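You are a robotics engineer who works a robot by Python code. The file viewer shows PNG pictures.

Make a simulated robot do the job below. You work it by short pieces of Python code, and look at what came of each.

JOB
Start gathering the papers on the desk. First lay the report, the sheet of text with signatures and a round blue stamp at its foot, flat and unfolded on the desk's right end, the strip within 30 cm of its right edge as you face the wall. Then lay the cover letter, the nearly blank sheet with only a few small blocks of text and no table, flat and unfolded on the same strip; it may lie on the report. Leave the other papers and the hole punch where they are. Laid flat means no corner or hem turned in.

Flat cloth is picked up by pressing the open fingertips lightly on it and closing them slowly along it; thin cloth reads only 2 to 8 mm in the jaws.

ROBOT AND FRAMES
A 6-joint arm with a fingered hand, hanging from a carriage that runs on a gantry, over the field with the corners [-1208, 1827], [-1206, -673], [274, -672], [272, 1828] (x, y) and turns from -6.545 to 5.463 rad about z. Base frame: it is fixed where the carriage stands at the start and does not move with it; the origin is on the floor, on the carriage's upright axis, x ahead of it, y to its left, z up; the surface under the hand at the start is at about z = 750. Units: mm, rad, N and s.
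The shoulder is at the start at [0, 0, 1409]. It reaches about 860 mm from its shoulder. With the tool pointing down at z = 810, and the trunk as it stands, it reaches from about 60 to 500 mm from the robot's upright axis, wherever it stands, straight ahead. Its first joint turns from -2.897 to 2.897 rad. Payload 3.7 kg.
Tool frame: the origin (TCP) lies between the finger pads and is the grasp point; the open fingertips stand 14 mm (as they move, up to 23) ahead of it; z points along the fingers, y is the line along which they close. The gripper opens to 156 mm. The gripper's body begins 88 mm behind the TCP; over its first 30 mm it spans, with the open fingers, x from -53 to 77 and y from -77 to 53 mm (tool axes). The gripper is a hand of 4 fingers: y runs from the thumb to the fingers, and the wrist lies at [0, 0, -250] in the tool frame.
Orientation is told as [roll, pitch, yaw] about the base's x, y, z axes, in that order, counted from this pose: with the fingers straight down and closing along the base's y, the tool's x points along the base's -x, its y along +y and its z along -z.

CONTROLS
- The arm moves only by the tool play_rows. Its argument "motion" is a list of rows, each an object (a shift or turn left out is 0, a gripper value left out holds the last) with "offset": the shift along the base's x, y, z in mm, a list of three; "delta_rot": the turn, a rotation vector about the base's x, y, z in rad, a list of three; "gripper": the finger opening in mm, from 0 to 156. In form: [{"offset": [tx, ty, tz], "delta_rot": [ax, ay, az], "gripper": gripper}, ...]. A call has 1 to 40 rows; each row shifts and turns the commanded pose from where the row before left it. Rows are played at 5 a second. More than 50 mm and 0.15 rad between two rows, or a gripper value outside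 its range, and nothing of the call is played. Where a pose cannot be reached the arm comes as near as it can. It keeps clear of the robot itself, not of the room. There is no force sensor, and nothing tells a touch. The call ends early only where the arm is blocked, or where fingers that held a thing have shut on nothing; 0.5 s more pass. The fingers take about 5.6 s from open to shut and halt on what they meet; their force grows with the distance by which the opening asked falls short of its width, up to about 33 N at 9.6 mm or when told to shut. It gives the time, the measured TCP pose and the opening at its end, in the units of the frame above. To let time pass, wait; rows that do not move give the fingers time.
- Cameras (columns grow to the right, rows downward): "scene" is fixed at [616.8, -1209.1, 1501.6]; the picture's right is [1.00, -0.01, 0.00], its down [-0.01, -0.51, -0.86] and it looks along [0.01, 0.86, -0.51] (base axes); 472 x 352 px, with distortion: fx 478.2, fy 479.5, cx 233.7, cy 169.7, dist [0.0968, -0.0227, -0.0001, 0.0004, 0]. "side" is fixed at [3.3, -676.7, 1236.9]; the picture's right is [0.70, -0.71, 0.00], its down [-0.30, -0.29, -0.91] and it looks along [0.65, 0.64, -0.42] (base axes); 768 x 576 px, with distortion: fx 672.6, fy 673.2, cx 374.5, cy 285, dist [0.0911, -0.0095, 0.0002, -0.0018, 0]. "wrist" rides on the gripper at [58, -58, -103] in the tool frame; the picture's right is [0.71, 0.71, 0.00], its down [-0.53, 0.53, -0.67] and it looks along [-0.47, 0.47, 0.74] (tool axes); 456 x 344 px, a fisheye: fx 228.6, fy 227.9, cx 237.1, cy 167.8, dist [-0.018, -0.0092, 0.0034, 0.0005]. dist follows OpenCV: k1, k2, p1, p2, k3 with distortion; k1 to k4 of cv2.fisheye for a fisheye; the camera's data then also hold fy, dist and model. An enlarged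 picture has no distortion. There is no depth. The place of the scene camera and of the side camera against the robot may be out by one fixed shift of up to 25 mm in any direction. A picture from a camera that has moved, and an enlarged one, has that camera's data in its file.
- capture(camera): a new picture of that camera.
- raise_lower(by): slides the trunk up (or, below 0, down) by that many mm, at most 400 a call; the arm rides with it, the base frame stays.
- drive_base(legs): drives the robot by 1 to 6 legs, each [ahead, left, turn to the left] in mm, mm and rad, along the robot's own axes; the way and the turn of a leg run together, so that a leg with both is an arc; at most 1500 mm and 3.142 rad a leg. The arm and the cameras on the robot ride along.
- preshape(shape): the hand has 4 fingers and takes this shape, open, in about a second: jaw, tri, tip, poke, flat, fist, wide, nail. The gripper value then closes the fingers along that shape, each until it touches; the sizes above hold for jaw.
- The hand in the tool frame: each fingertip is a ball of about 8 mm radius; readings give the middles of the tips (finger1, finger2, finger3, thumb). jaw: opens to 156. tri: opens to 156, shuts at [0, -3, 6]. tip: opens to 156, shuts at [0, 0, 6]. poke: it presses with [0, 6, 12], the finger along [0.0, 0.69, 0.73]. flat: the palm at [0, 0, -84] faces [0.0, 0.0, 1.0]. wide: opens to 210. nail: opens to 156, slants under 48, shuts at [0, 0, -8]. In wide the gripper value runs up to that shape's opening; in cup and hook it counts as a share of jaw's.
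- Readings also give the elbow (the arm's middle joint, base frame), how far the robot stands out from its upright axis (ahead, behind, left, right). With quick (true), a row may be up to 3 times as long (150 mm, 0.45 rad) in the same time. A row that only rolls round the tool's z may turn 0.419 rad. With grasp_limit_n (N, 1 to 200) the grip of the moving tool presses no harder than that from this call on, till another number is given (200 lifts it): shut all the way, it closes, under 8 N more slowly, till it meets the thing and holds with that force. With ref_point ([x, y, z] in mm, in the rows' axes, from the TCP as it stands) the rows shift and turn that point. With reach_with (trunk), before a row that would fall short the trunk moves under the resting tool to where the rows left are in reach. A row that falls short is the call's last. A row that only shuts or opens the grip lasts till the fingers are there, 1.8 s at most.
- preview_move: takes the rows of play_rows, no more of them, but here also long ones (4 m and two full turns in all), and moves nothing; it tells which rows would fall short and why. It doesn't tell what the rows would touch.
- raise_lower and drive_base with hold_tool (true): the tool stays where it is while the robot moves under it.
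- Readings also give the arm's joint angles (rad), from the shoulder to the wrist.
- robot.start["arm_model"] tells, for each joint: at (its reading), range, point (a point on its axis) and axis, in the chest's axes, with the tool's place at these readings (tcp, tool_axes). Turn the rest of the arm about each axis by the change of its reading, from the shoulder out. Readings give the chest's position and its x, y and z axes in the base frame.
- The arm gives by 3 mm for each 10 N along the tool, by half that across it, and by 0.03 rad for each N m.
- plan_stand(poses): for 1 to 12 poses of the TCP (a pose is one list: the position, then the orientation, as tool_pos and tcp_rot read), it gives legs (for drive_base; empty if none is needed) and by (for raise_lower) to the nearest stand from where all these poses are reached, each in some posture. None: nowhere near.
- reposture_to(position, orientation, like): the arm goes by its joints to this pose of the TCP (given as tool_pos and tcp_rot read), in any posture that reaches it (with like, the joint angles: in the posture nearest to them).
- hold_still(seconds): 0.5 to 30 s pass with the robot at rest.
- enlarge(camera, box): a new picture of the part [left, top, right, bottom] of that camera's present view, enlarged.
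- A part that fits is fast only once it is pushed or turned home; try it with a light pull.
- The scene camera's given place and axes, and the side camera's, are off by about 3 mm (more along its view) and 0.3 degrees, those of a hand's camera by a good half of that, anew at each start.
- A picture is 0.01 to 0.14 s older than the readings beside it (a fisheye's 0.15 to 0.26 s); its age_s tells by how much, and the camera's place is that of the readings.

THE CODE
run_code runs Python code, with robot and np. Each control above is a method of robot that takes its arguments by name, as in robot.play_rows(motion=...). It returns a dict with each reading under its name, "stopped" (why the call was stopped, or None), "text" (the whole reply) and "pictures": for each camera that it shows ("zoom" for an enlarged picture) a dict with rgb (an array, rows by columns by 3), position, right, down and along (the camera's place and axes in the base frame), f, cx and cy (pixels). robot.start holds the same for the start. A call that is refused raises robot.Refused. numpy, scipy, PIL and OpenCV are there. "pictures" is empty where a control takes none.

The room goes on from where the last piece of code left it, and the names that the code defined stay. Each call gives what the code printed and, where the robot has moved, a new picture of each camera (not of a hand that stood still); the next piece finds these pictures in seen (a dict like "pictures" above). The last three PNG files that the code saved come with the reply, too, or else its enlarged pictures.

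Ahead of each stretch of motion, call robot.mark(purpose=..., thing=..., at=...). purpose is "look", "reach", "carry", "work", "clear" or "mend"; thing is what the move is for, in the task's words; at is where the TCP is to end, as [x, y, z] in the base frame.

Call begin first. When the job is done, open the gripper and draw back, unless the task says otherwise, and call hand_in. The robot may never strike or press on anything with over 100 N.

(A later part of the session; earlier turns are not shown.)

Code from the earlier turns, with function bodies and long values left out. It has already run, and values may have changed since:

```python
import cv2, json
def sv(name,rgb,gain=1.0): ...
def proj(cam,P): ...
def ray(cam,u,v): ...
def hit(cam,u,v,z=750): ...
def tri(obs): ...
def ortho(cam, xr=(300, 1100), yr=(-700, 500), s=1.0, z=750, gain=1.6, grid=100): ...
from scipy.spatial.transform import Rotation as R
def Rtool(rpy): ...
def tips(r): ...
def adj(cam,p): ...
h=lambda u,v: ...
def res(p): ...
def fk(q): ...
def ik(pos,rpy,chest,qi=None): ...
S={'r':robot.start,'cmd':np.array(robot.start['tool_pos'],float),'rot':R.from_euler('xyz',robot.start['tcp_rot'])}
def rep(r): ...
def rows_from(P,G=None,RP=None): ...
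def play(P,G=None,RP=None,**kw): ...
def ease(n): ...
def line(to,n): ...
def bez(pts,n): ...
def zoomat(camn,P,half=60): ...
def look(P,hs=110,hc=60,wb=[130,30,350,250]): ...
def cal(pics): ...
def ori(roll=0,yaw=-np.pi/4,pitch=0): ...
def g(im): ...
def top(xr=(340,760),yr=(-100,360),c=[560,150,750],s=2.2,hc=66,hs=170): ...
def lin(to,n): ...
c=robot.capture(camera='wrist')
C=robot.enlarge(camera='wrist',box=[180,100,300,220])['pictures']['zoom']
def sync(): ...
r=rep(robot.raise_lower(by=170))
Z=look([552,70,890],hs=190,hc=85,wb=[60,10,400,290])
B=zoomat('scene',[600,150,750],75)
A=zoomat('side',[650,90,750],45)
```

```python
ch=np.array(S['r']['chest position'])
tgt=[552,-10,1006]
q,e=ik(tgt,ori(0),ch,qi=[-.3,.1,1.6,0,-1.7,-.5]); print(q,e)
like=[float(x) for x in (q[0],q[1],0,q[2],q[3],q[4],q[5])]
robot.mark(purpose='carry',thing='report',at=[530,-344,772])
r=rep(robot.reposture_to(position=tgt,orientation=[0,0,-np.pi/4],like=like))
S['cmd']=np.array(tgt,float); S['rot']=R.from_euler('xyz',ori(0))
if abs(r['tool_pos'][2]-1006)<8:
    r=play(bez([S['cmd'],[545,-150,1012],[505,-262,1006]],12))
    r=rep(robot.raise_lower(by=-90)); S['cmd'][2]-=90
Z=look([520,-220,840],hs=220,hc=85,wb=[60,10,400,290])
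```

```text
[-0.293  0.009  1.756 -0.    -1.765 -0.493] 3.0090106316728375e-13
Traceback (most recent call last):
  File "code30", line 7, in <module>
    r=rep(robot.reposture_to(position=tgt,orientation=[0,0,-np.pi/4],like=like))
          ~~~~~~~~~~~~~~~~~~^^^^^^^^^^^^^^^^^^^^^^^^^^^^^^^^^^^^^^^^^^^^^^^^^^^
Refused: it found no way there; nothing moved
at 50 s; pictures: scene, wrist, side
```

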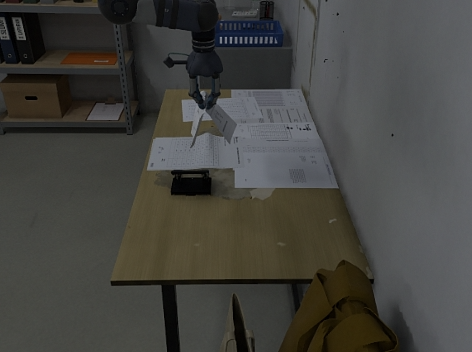

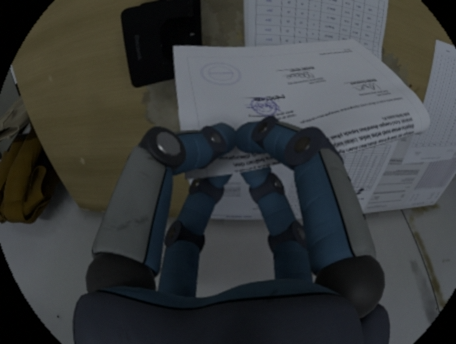

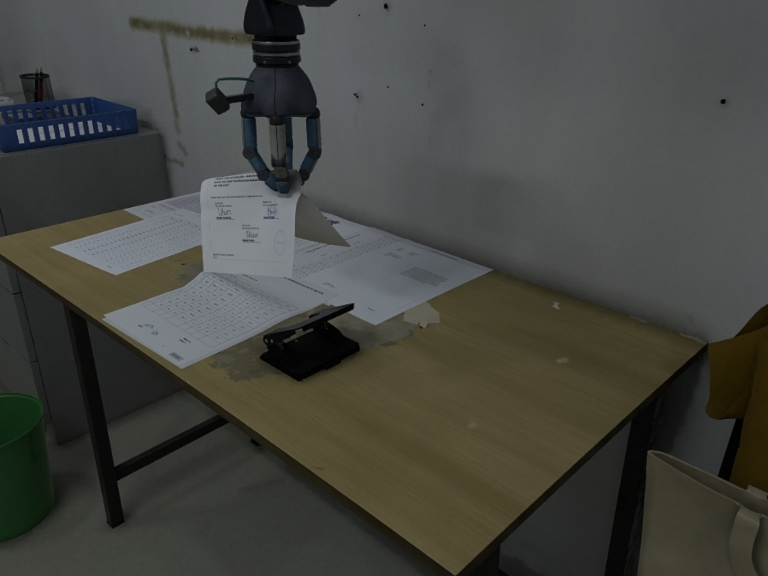

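```python
ch2=ch+[0,0,32]
a=np.array([551.3,39.5,1003.4])
P=bez([a,[590,-30,975],[640,-215,1003],[505,-265,984]],16)
print([ (p_.round().tolist(),round(ik(p_,ori(0),ch2,qi=[0,.1,1.4,0,-1.5,-.8])[0][4],3)) for p_ in P])
r=rep(robot.raise_lower(by=32)); sync()
pv=robot.preview_move(motion=rows_from(P)[0])['text']; print(pv)
if pv.startswith('every'):
    r=play(P)
    if np.linalg.norm(np.array(r['tool_pos'])-P[-1])<8:
        r=rep(robot.raise_lower(by=-90)); S['cmd'][2]-=90
Z=look([520,-220,840],hs=220,hc=85,wb=[60,10,400,290])
```

```text
[([553.0, 37.0, 1002.0], np.float64(-1.623)), ([556.0, 30.0, 1000.0], np.float64(-1.613)), ([562.0, 18.0, 997.0], np.float64(-1.601)), ([570.0, -1.0, 994.0], np.float64(-1.588)), ([578.0, -24.0, 991.0], np.float64(-1.578)), ([585.0, -53.0, 990.0], np.float64(-1.571)), ([591.0, -86.0, 990.0], np.float64(-1.568)), ([593.0, -120.0, 990.0], np.float64(-1.567)), ([591.0, -154.0, 991.0], np.float64(-1.568)), ([584.0, -185.0, 991.0], np.float64(-1.57)), ([572.0, -212.0, 991.0], np.float64(-1.572)), ([555.0, -233.0, 990.0], np.float64(-1.573)), ([538.0, -248.0, 988.0], np.float64(-1.571)), ([521.0, -258.0, 986.0], np.float64(-1.569)), ([509.0, -263.0, 985.0], np.float64(-1.566)), ([505.0, -265.0, 984.0], np.float64(-1.565))]
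t 51.2 stopped None pos [550.7, 39.2, 1003.8] rot [0.004, 0.001, -0.781] w 4.8 cmd [551.3  39.5 971.4]
  tips [[10.7, 0.5, 6.2], [0.2, 11.4, 5.5], [-11.4, 0.7, 7.1], [-0.1, -9.7, 6.2]] chest [261.0, -97.8, 1610.9] q [-0.216, 0.236, 0.0, 1.337, -1.473, -1.567, 0.895]
every row is in reach
fingertips at the last pose, as now bent (base frame): [[498.0, -257.0, 978.0], [514.0, -257.0, 978.0], [515.0, -272.0, 977.0], [499.0, -272.0, 978.0]]
t 55.0 stopped None pos [504.7, -265.0, 984.5] rot [0.004, -0.001, -0.782] w 4.8 cmd [ 505. -265.  984.]
  tips [[10.7, 0.5, 6.2], [0.2, 11.4, 5.5], [-11.4, 0.7, 7.1], [-0.1, -9.7, 6.2]] chest [261.4, -98.6, 1610.9] q [0.688, 0.0, 0.0, 1.56, -0.382, -1.559, -1.1]
t 56.6 stopped None pos [505.0, -264.2, 892.5] rot [0.002, -0.001, -0.782] w 4.8 cmd [ 505. -265.  984.]
  tips [[10.7, 0.5, 6.2], [0.2, 11.4, 5.5], [-11.4, 0.7, 7.1], [-0.1, -9.7, 6.2]] chest [259.7, -98.3, 1521.1] q [0.646, -0.009, 0.0, 1.573, -0.215, -1.564, -1.225]
at 57 s; pictures: scene, wrist, side, z0.png, z1.png, z2.png
```

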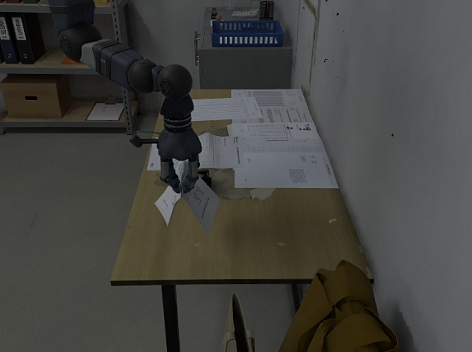

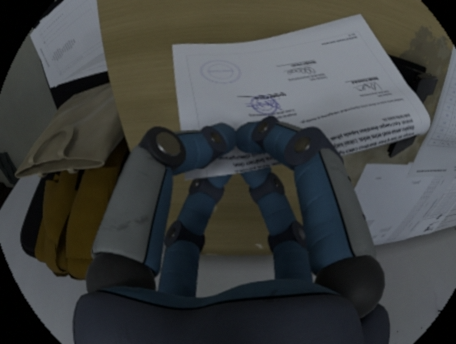

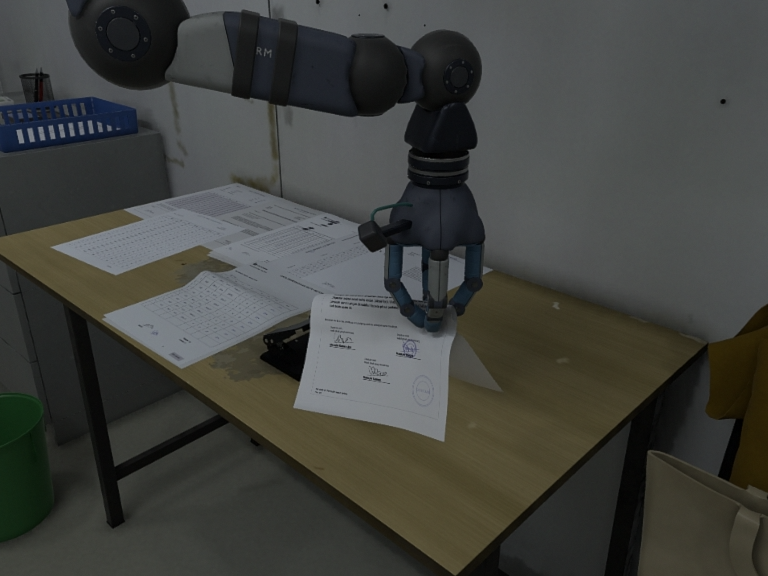

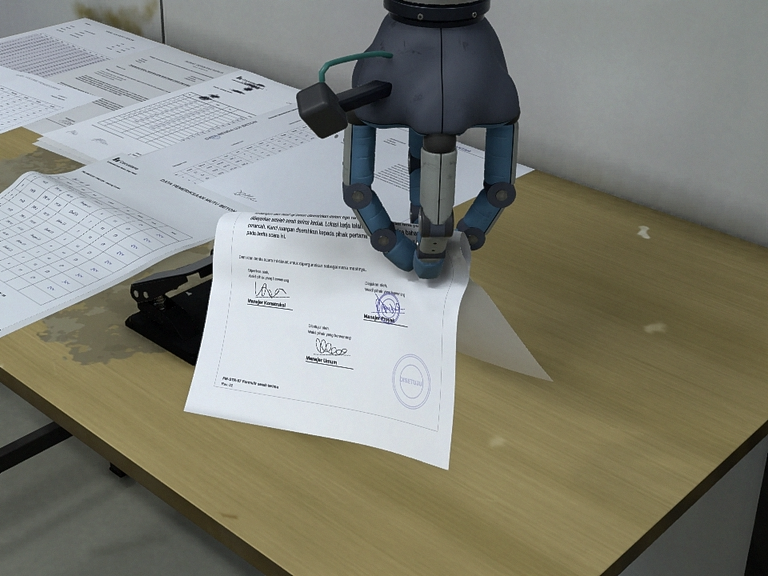

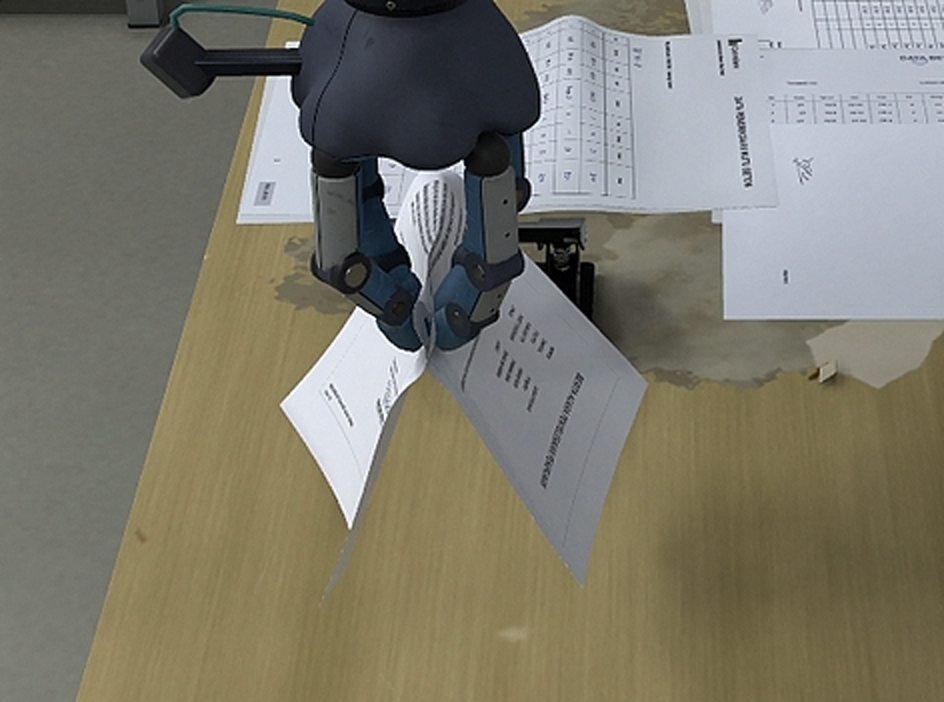

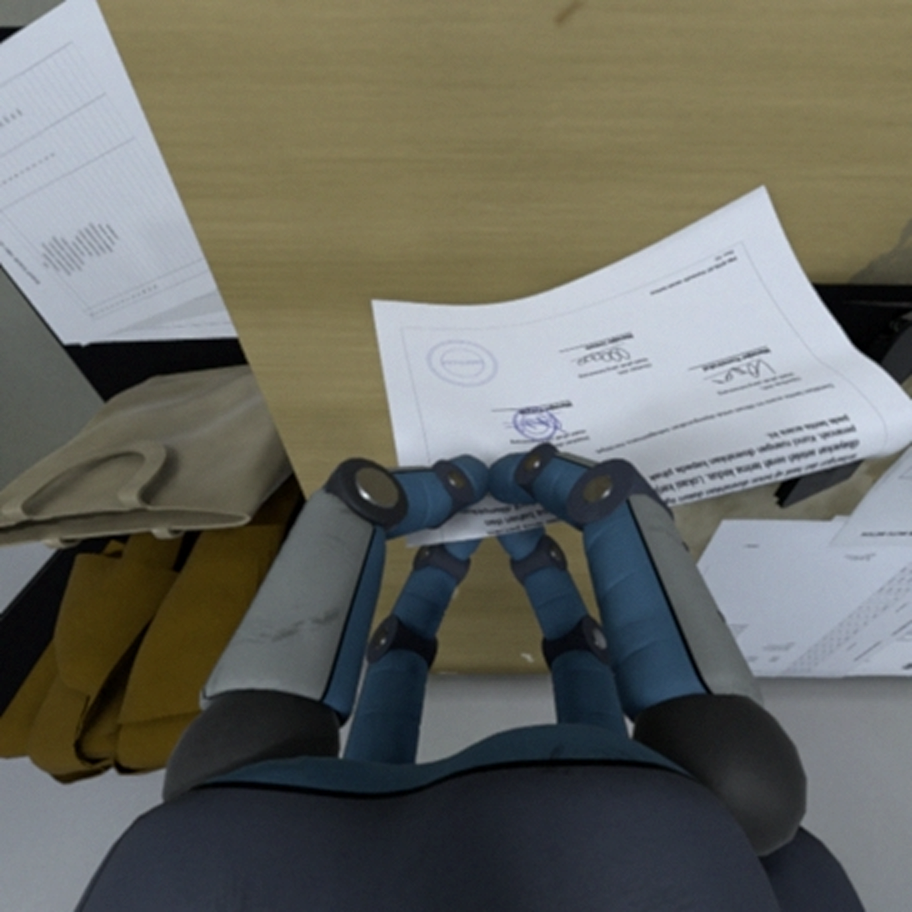

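```python
r=play(line([526,-342,815],14))
r=rep(robot.raise_lower(by=-42)); S['cmd'][2]-=42
Z=look([526,-270,780],hs=200,hc=75,wb=[60,10,400,290])
```

```text
t 60.1 stopped None pos [526.6, -340.3, 813.8] rot [0.004, 0.001, -0.782] w 4.8 cmd [ 526. -342.  815.]
  tips [[10.7, 0.5, 6.2], [0.2, 11.4, 5.5], [-11.4, 0.7, 7.1], [-0.1, -9.7, 6.2]] chest [259.7, -98.4, 1521.3] q [0.74, 0.302, 0.0, 0.836, -0.009, -1.14, -1.525]
t 61.2 stopped None pos [526.5, -341.5, 772.1] rot [0.004, 0.001, -0.782] w 4.8 cmd [ 526. -342.  815.]
  tips [[10.7, 0.5, 6.2], [-0.3, 10.6, 5.6], [-11.4, 0.7, 7.1], [0.4, -11.4, 8.0]] chest [260.5, -98.5, 1479.0] q [0.738, 0.3, 0.0, 0.841, -0.01, -1.145, -1.524]
at 61 s; pictures: scene, wrist, side, z0.png, z1.png, z2.png
```

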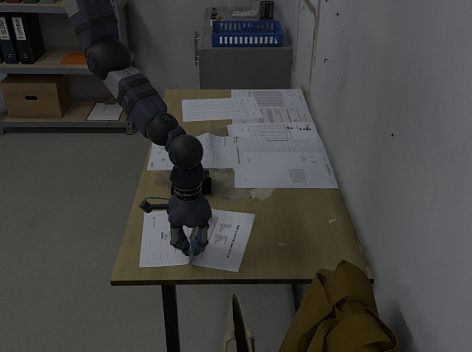

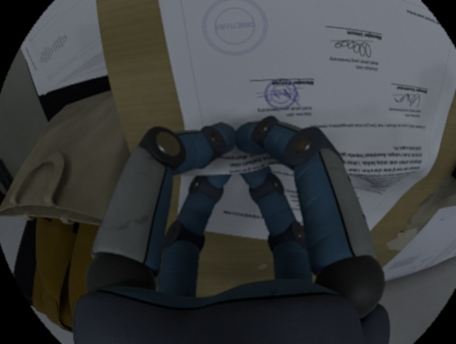

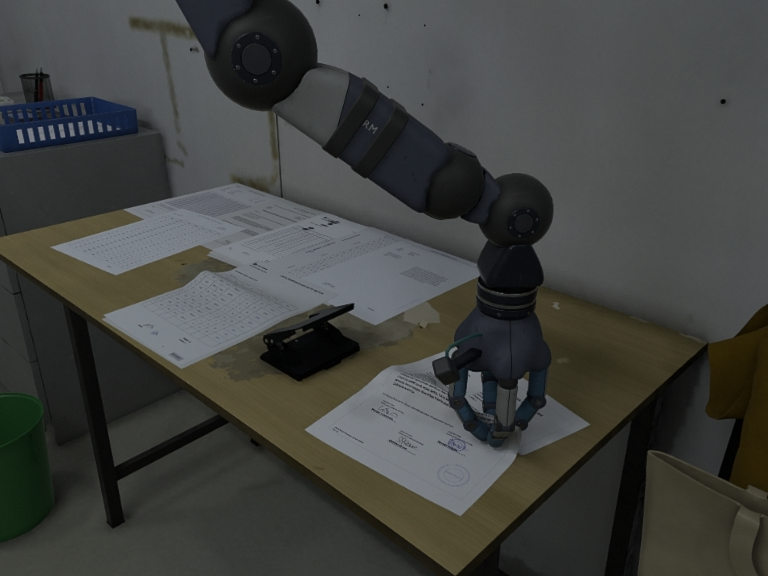

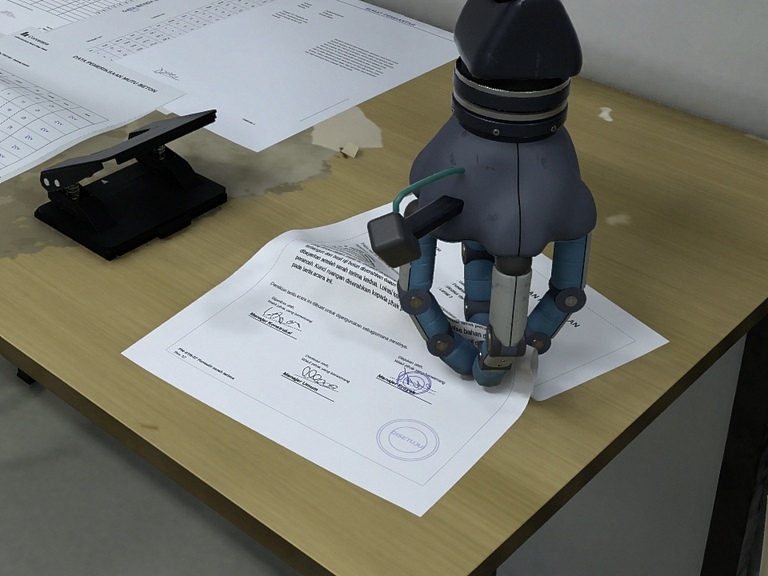

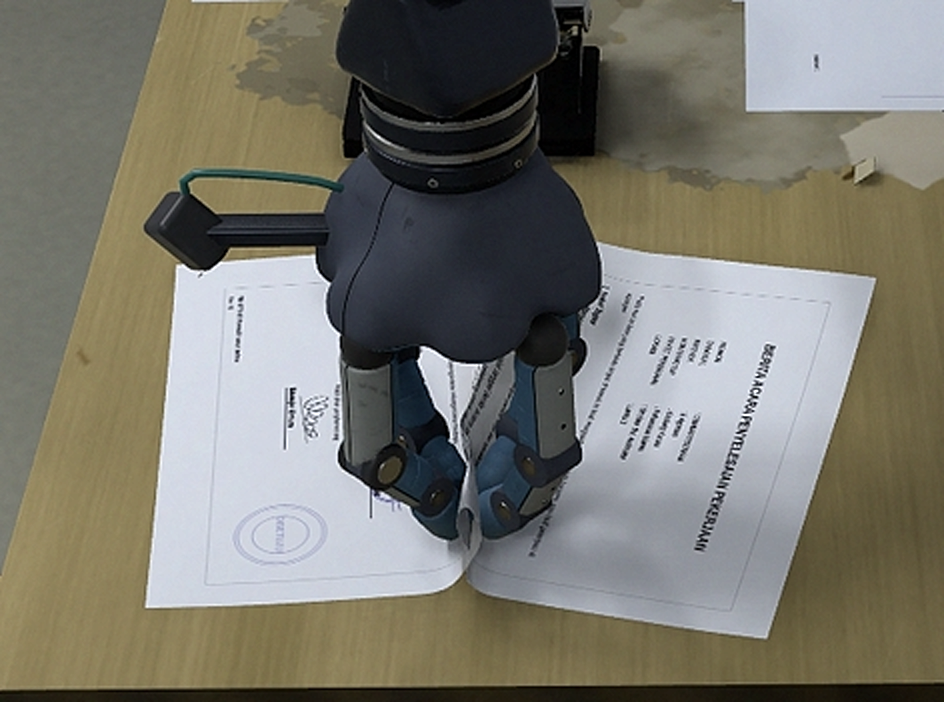

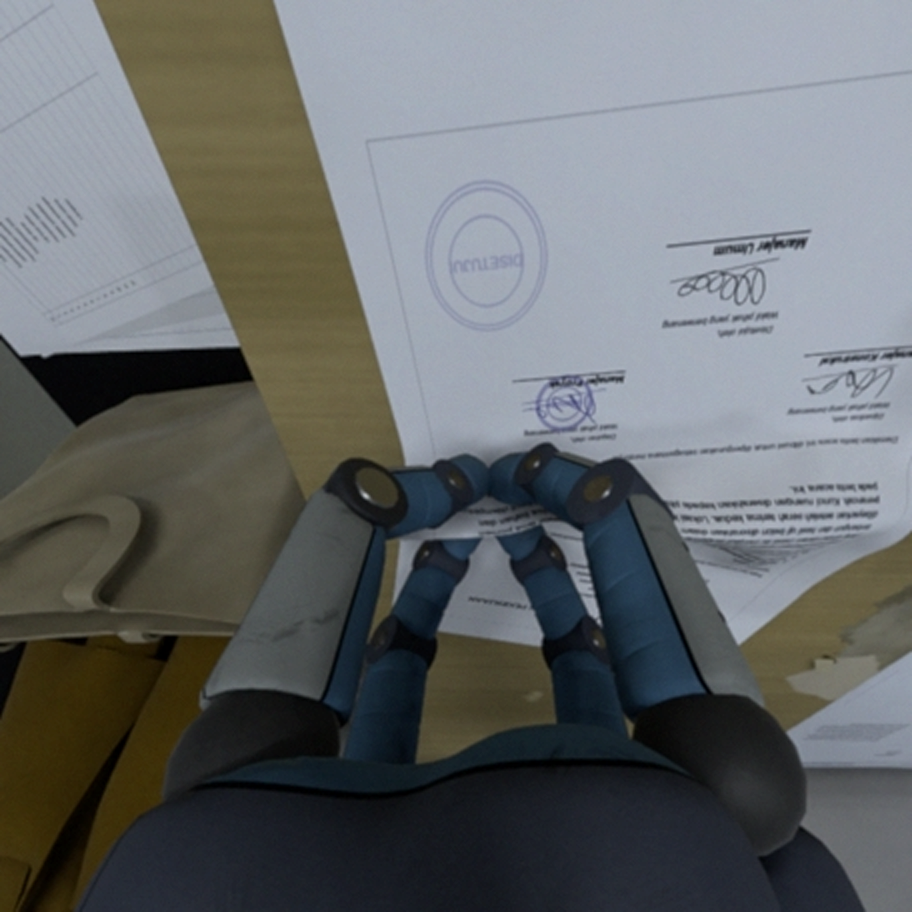

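```python
for uv in ((146,607),(768,638),(875,278),(177,265)): print(hit(Z[1],*h(*uv),751).round(0))
robot.mark(purpose='work',thing='report',at=[527,-296,766])
a=S['cmd'].copy()
n1=4; P=list(line([526,-341,765.3],n1)); RP=[ori(0.07*t) for t in ease(n1)]; G=[6,6,10,16]
n2=20
for w_ in np.linspace(16,132,n2+1)[1:]:
    P.append([526+w_/132,-341+(w_-16)*0.37,765.0+(w_-16)*0.354*0.035]); RP.append(ori(0.07)); G.append(w_)
r=play(P,G=G,RP=RP)
print(tips(r))
Z=look([526,-270,780],hs=200,hc=75,wb=[60,10,400,290])
```

```text
[ 414. -381.  751.]
[ 637. -399.  751.]
[ 687. -182.  751.]
[ 395. -171.  751.]
t 66.6 stopped None pos [528.1, -299.8, 767.5] rot [0.049, 0.047, -0.784] w 131.1 cmd [ 527.  -298.1  766.4]
  tips [[73.0, 0.2, 6.5], [-0.2, 73.6, 6.9], [-78.1, 2.0, 6.4], [0.0, -76.7, 6.1]] chest [260.5, -98.4, 1479.0] q [0.714, 0.248, 0.0, 0.897, -0.145, -1.185, -1.372]
[[ 476.616 -247.728  764.454]
 [ 580.279 -247.539  764.207]
 [ 584.764 -353.042  757.543]
 [ 473.889 -353.507  757.661]]
at 67 s; pictures: scene, wrist, side, z0.png, z1.png, z2.png
```

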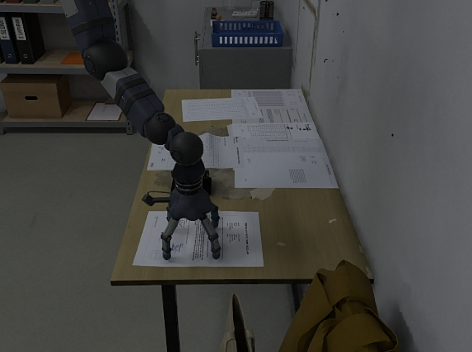

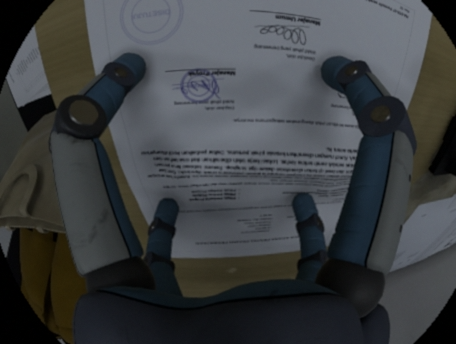

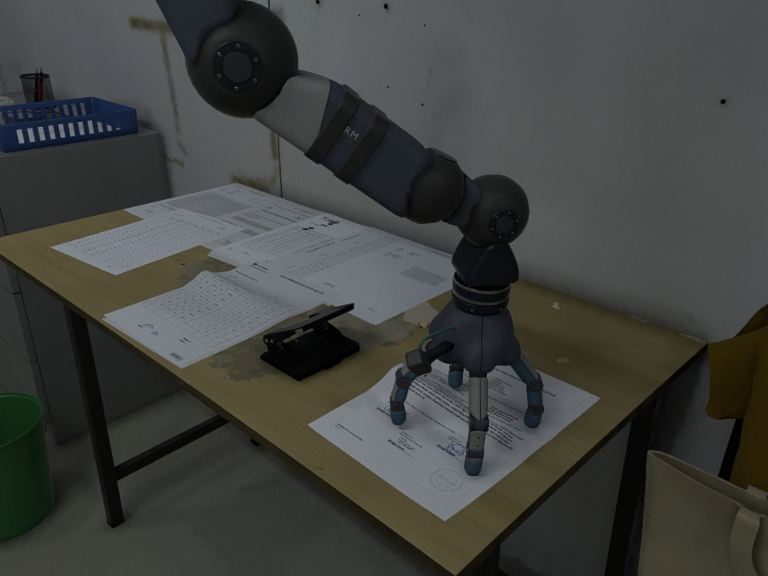

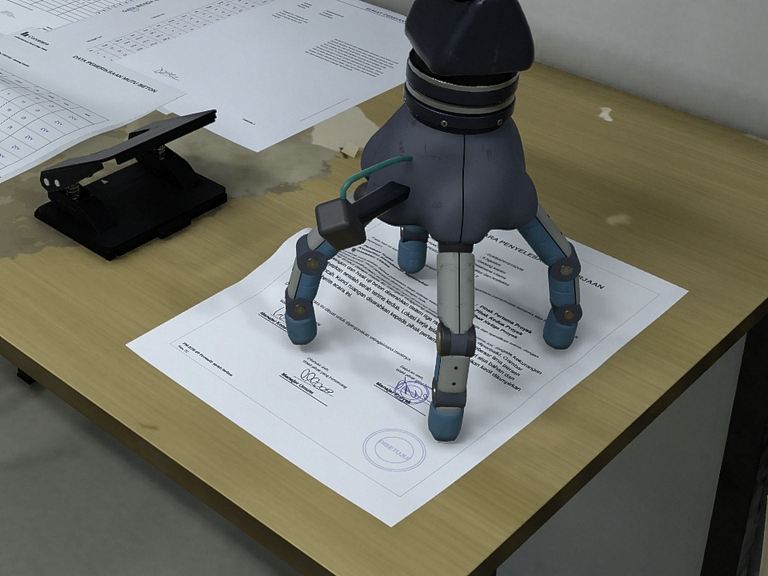

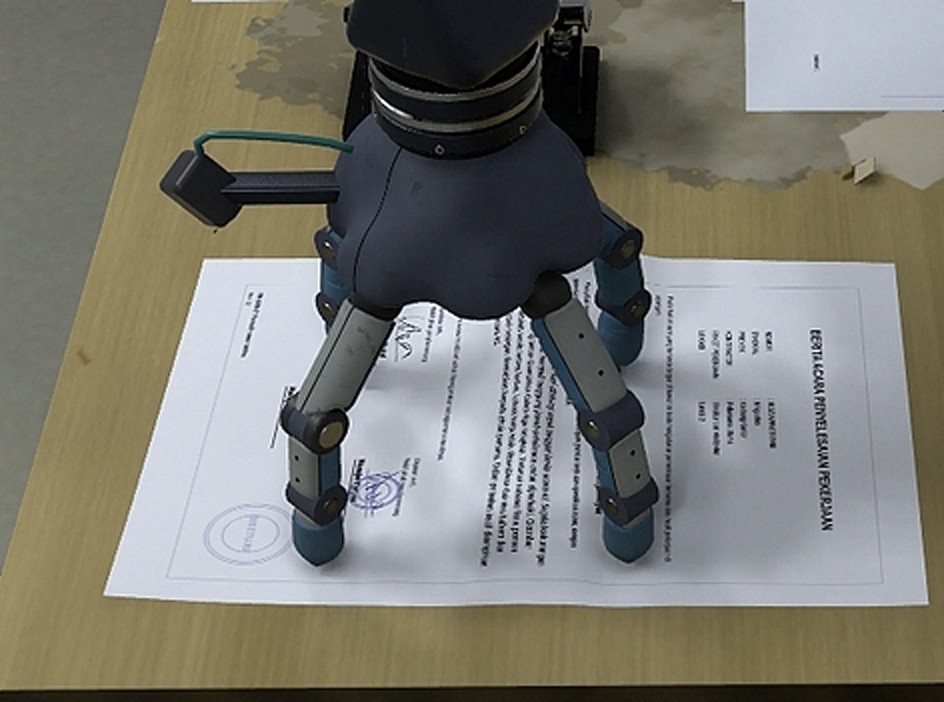

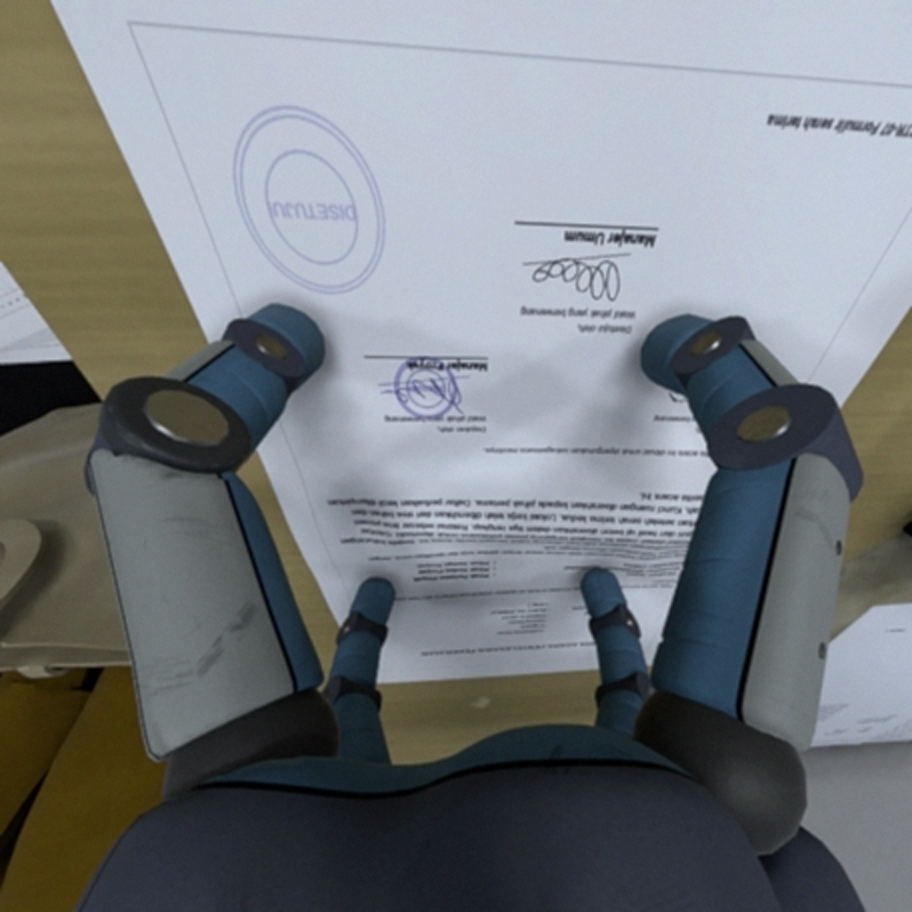

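```python
robot.mark(purpose='clear',thing='report',at=[548,-245,810])
a=S['cmd'].copy(); n=7; e=ease(n)
r=play(bez([a,a+[0,0,38],[548,-245,810]],n),G=[132,132,132]+[104]*4,RP=[ori(0.07*(1-t)) for t in e])
Z=look([545,-270,760],hs=170,hc=72,wb=[60,10,400,290])
```

```text
t 68.7 stopped None pos [549.4, -244.8, 809.7] rot [0.001, 0.0, -0.783] w 105.7 cmd [ 548. -245.  810.]
  tips [[59.3, 0.0, 6.0], [0.5, 58.8, 6.8], [-59.0, 0.0, 6.3], [0.0, -61.1, 7.1]] chest [260.4, -98.4, 1479.1] q [0.466, 0.103, 0.0, 1.276, -0.003, -1.379, -1.253]
at 69 s; pictures: scene, wrist, side, z0.png, z1.png, z2.png
```

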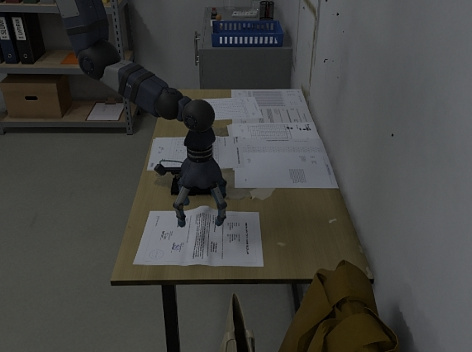

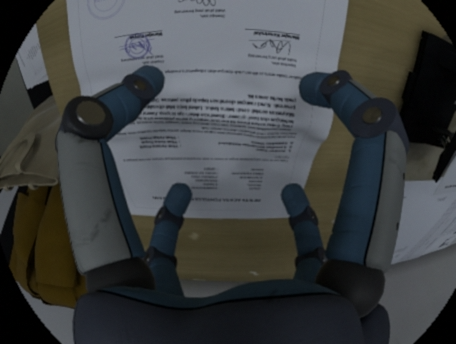

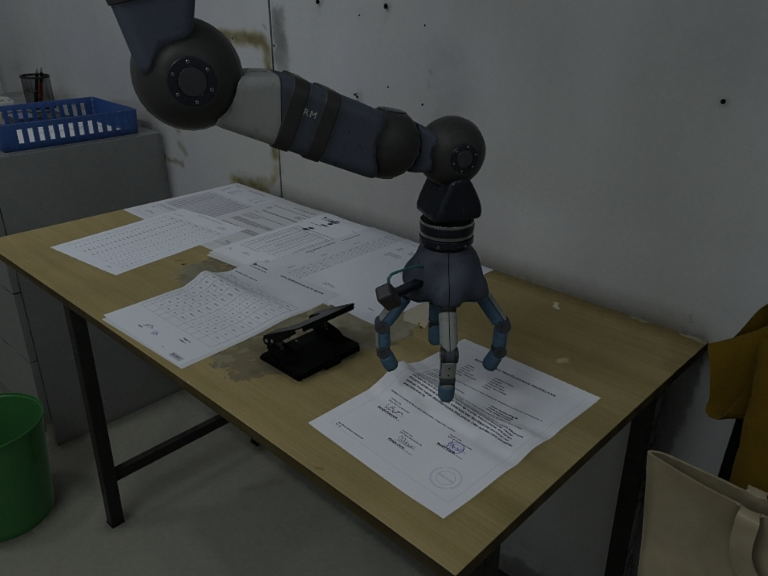

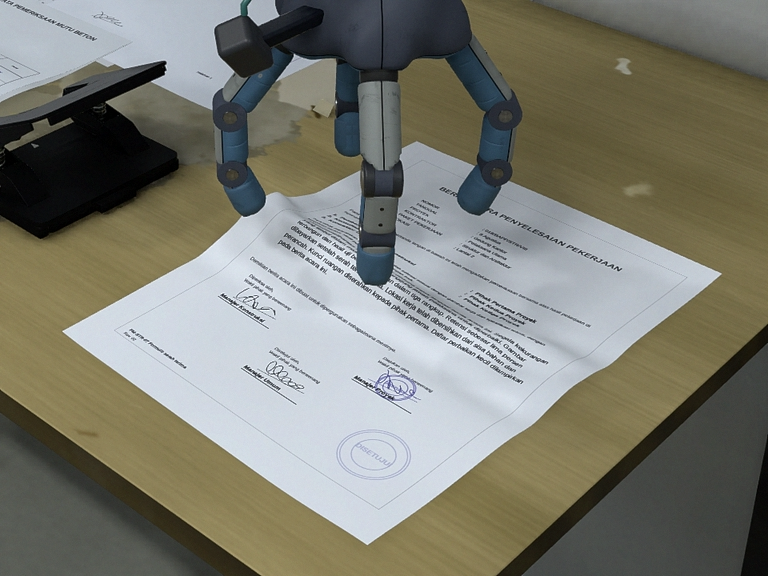

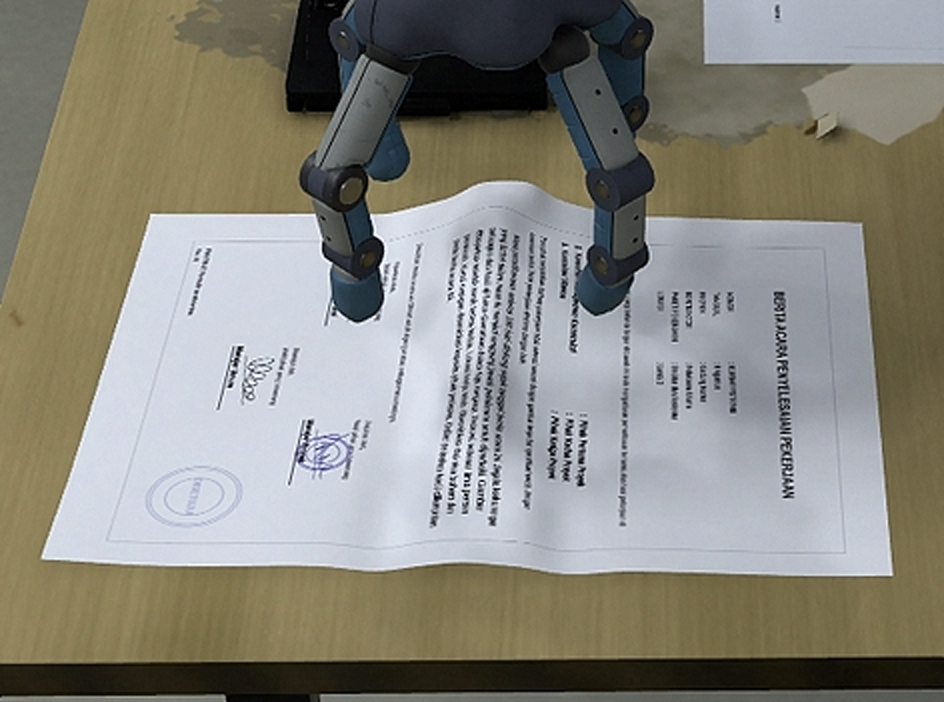

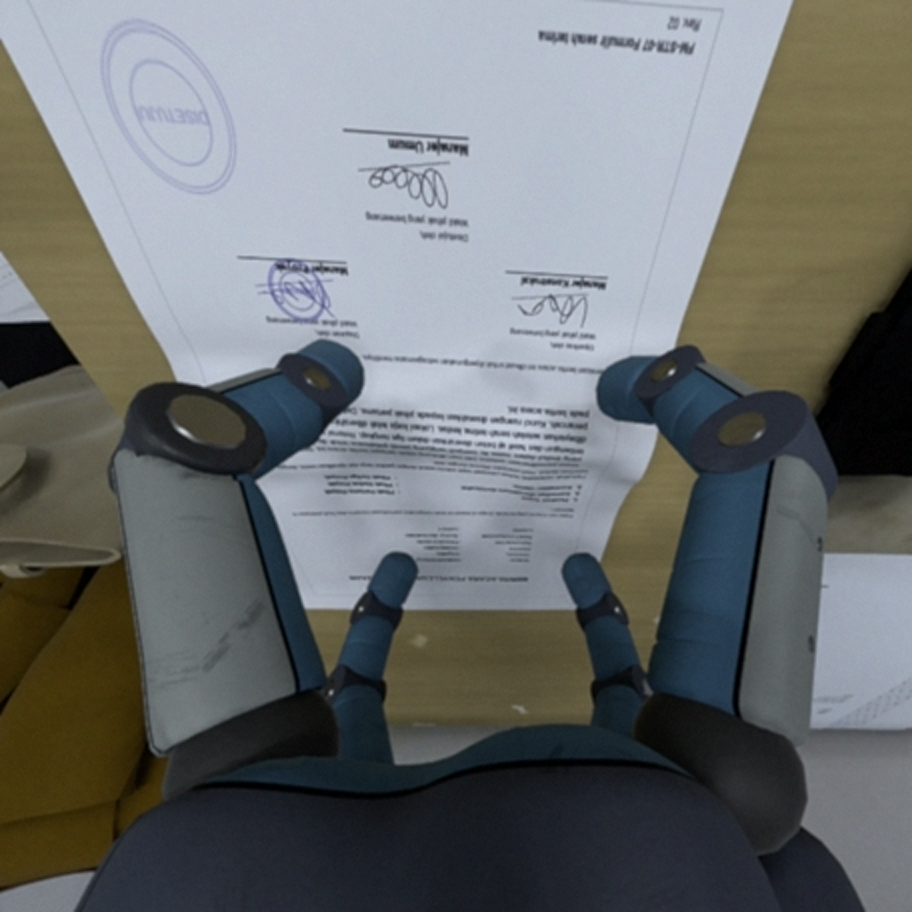

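```python
for uv in ((40,559),(893,575),(862,224),(150,214)): print(hit(Z[1],*h(*uv),751).round(0))
print('wave',tri([(Z[0],272,193),(Z[1],*h(505,181))]))
robot.mark(purpose='work',thing='report',at=[551,-243,766])
n1=7; P=list(line([551,-230,765.2],n1)); RP=[ori(-0.07*t) for t in ease(n1)]; G=[104]*n1
P.append(P[-1]); RP.append(RP[-1]); G.append(104)
for w_ in np.linspace(104,136,8)[1:]:
    P.append([551,-230-(w_-104)*0.37,765.2+(w_-104)*0.354*0.05]); RP.append(ori(-0.07)); G.append(w_)
r=play(P,G=G,RP=RP); print(tips(r))
Z=look([545,-270,760],hs=170,hc=72,wb=[60,10,400,290])
```

```text
[ 397. -371.  751.]
[ 695. -382.  751.]
[ 697. -174.  751.]
[ 408. -165.  751.]
wave (array([ 553.476, -179.445,  777.315]), [0.3014340503737043, 0.3014340503738795])
t 72.2 stopped None pos [550.7, -243.3, 766.9] rot [-0.038, -0.048, -0.789] w 135.4 cmd [ 551.  -241.8  765.8]
  tips [[81.9, -0.9, 5.1], [-0.4, 74.0, 6.9], [-76.1, 0.0, 7.1], [-0.5, -76.5, 6.1]] chest [260.4, -98.8, 1479.1] q [0.386, 0.145, 0.0, 1.047, 0.133, -1.159, -1.297]
[[ 492.459 -186.189  757.914]
 [ 603.6   -191.999  757.224]
 [ 604.303 -297.674  763.465]
 [ 496.746 -297.786  763.738]]
at 73 s; pictures: scene, wrist, side, z0.png, z1.png, z2.png
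```

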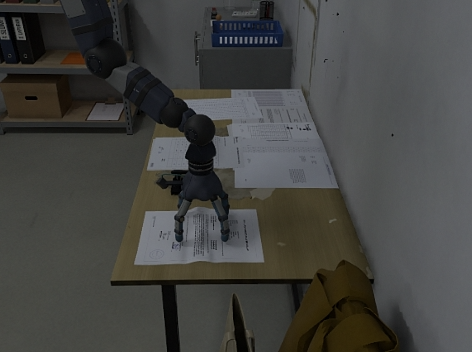

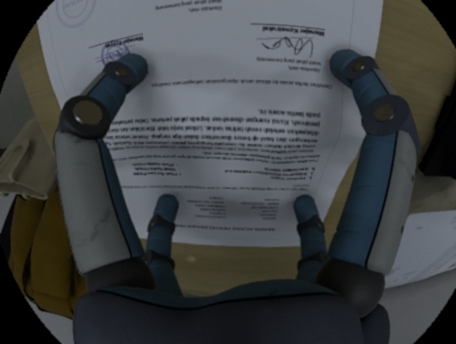

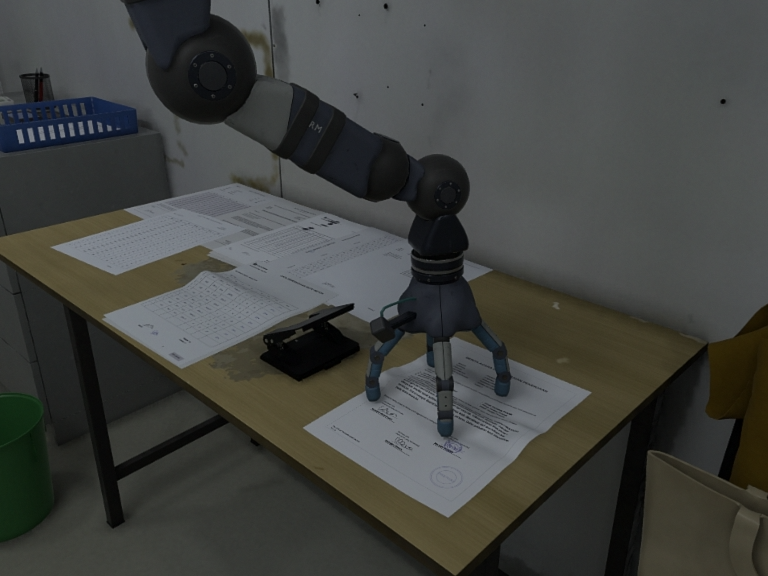

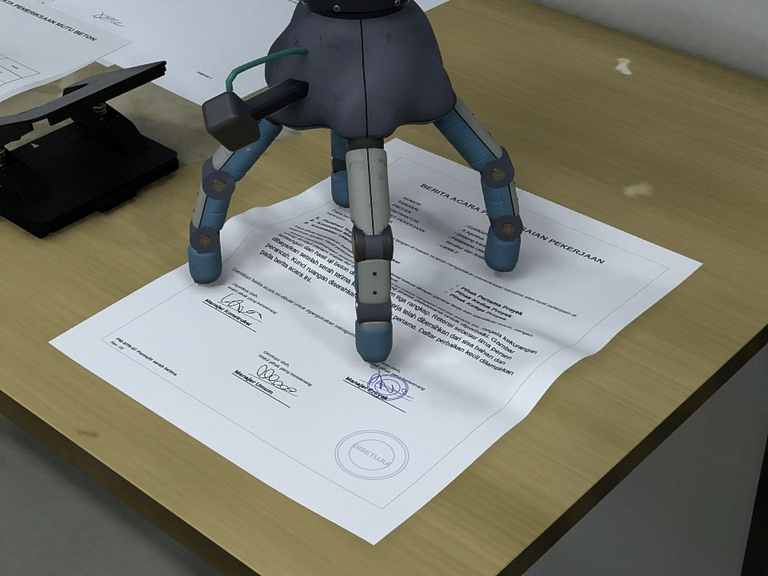

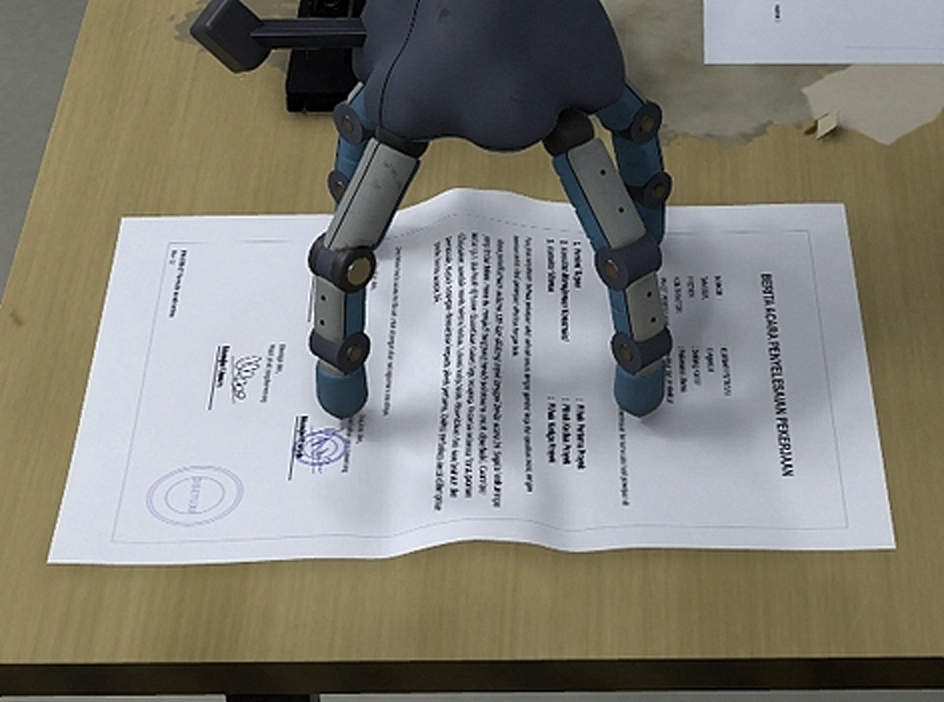

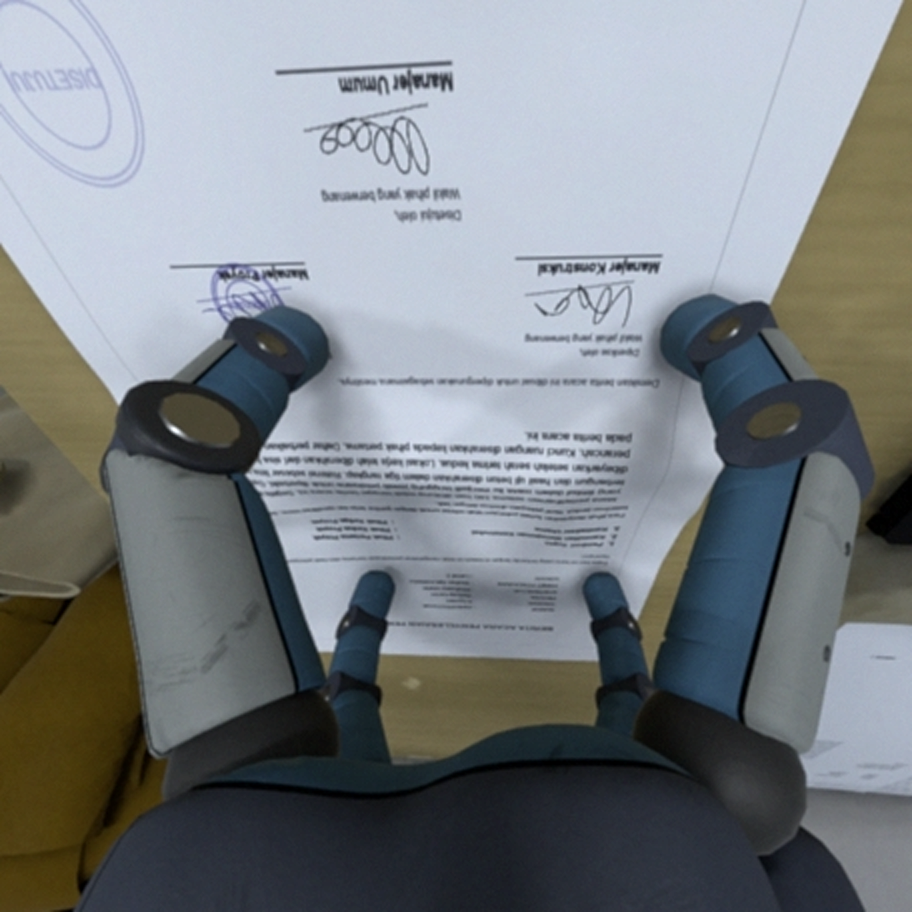

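```python
Q=[hit(Z[1],*h(*uv),751) for uv in ((46,562),(896,547),(843,204),(122,218))]; print(np.round(Q),[round(np.linalg.norm(Q[i]-Q[(i+1)%4]),1) for i in range(4)])
print('corner check',tri([(Z[0],374,544),(Z[1],*h(46,562))]),tri([(Z[0],49,342),(Z[1],*h(122,218))]))
print('wave far',tri([(Z[0],253,208),(Z[1],*h(455,188))]))
n1=4; P=list(line([551,-243,761.5],n1)); RP=[ori(-0.07*(1-t)) for t in ease(n1)]; G=[136]*n1
for w_ in (141,146,151,156): P.append([551,-243,761.5]); RP.append(ori(0)); G.append(w_)
r=play(P,G=G,RP=RP); print(tips(r))
Z=look([545,-270,760],hs=170,hc=72,wb=[60,10,400,290])
```

```text
[[ 400. -372.  751.]
 [ 697. -367.  751.]
 [ 690. -160.  751.]
 [ 397. -167.  751.]] [np.float64(297.3), np.float64(207.7), np.float64(292.9), np.float64(205.1)]
corner check (array([ 400.913, -376.623,  754.973]), [0.06406477964978172, 0.06406477964962959]) (array([ 397.542, -168.069,  751.923]), [0.24056695568944658, 0.24056695568942965])
wave far (array([ 533.845, -183.223,  777.26 ]), [0.7766018965042528, 0.7766018965042525])
t 75.5 stopped None pos [553.7, -245.3, 763.0] rot [0.0, -0.005, -0.785] w 155.5 cmd [ 551.  -243.   761.5]
  tips [[90.4, 0.0, 3.9], [-0.1, 87.3, 5.8], [-88.6, 0.0, 5.6], [0.8, -86.2, 6.5]] chest [260.7, -98.6, 1479.0] q [0.457, 0.187, 0.0, 0.972, 0.005, -1.155, -1.253]
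[[ 489.767 -181.418  758.648]
 [ 615.497 -183.636  757.201]
 [ 616.394 -307.944  757.843]
 [ 492.229 -305.734  756.496]]
at 76 s; pictures: scene, wrist, side, z0.png, z1.png, z2.png
```

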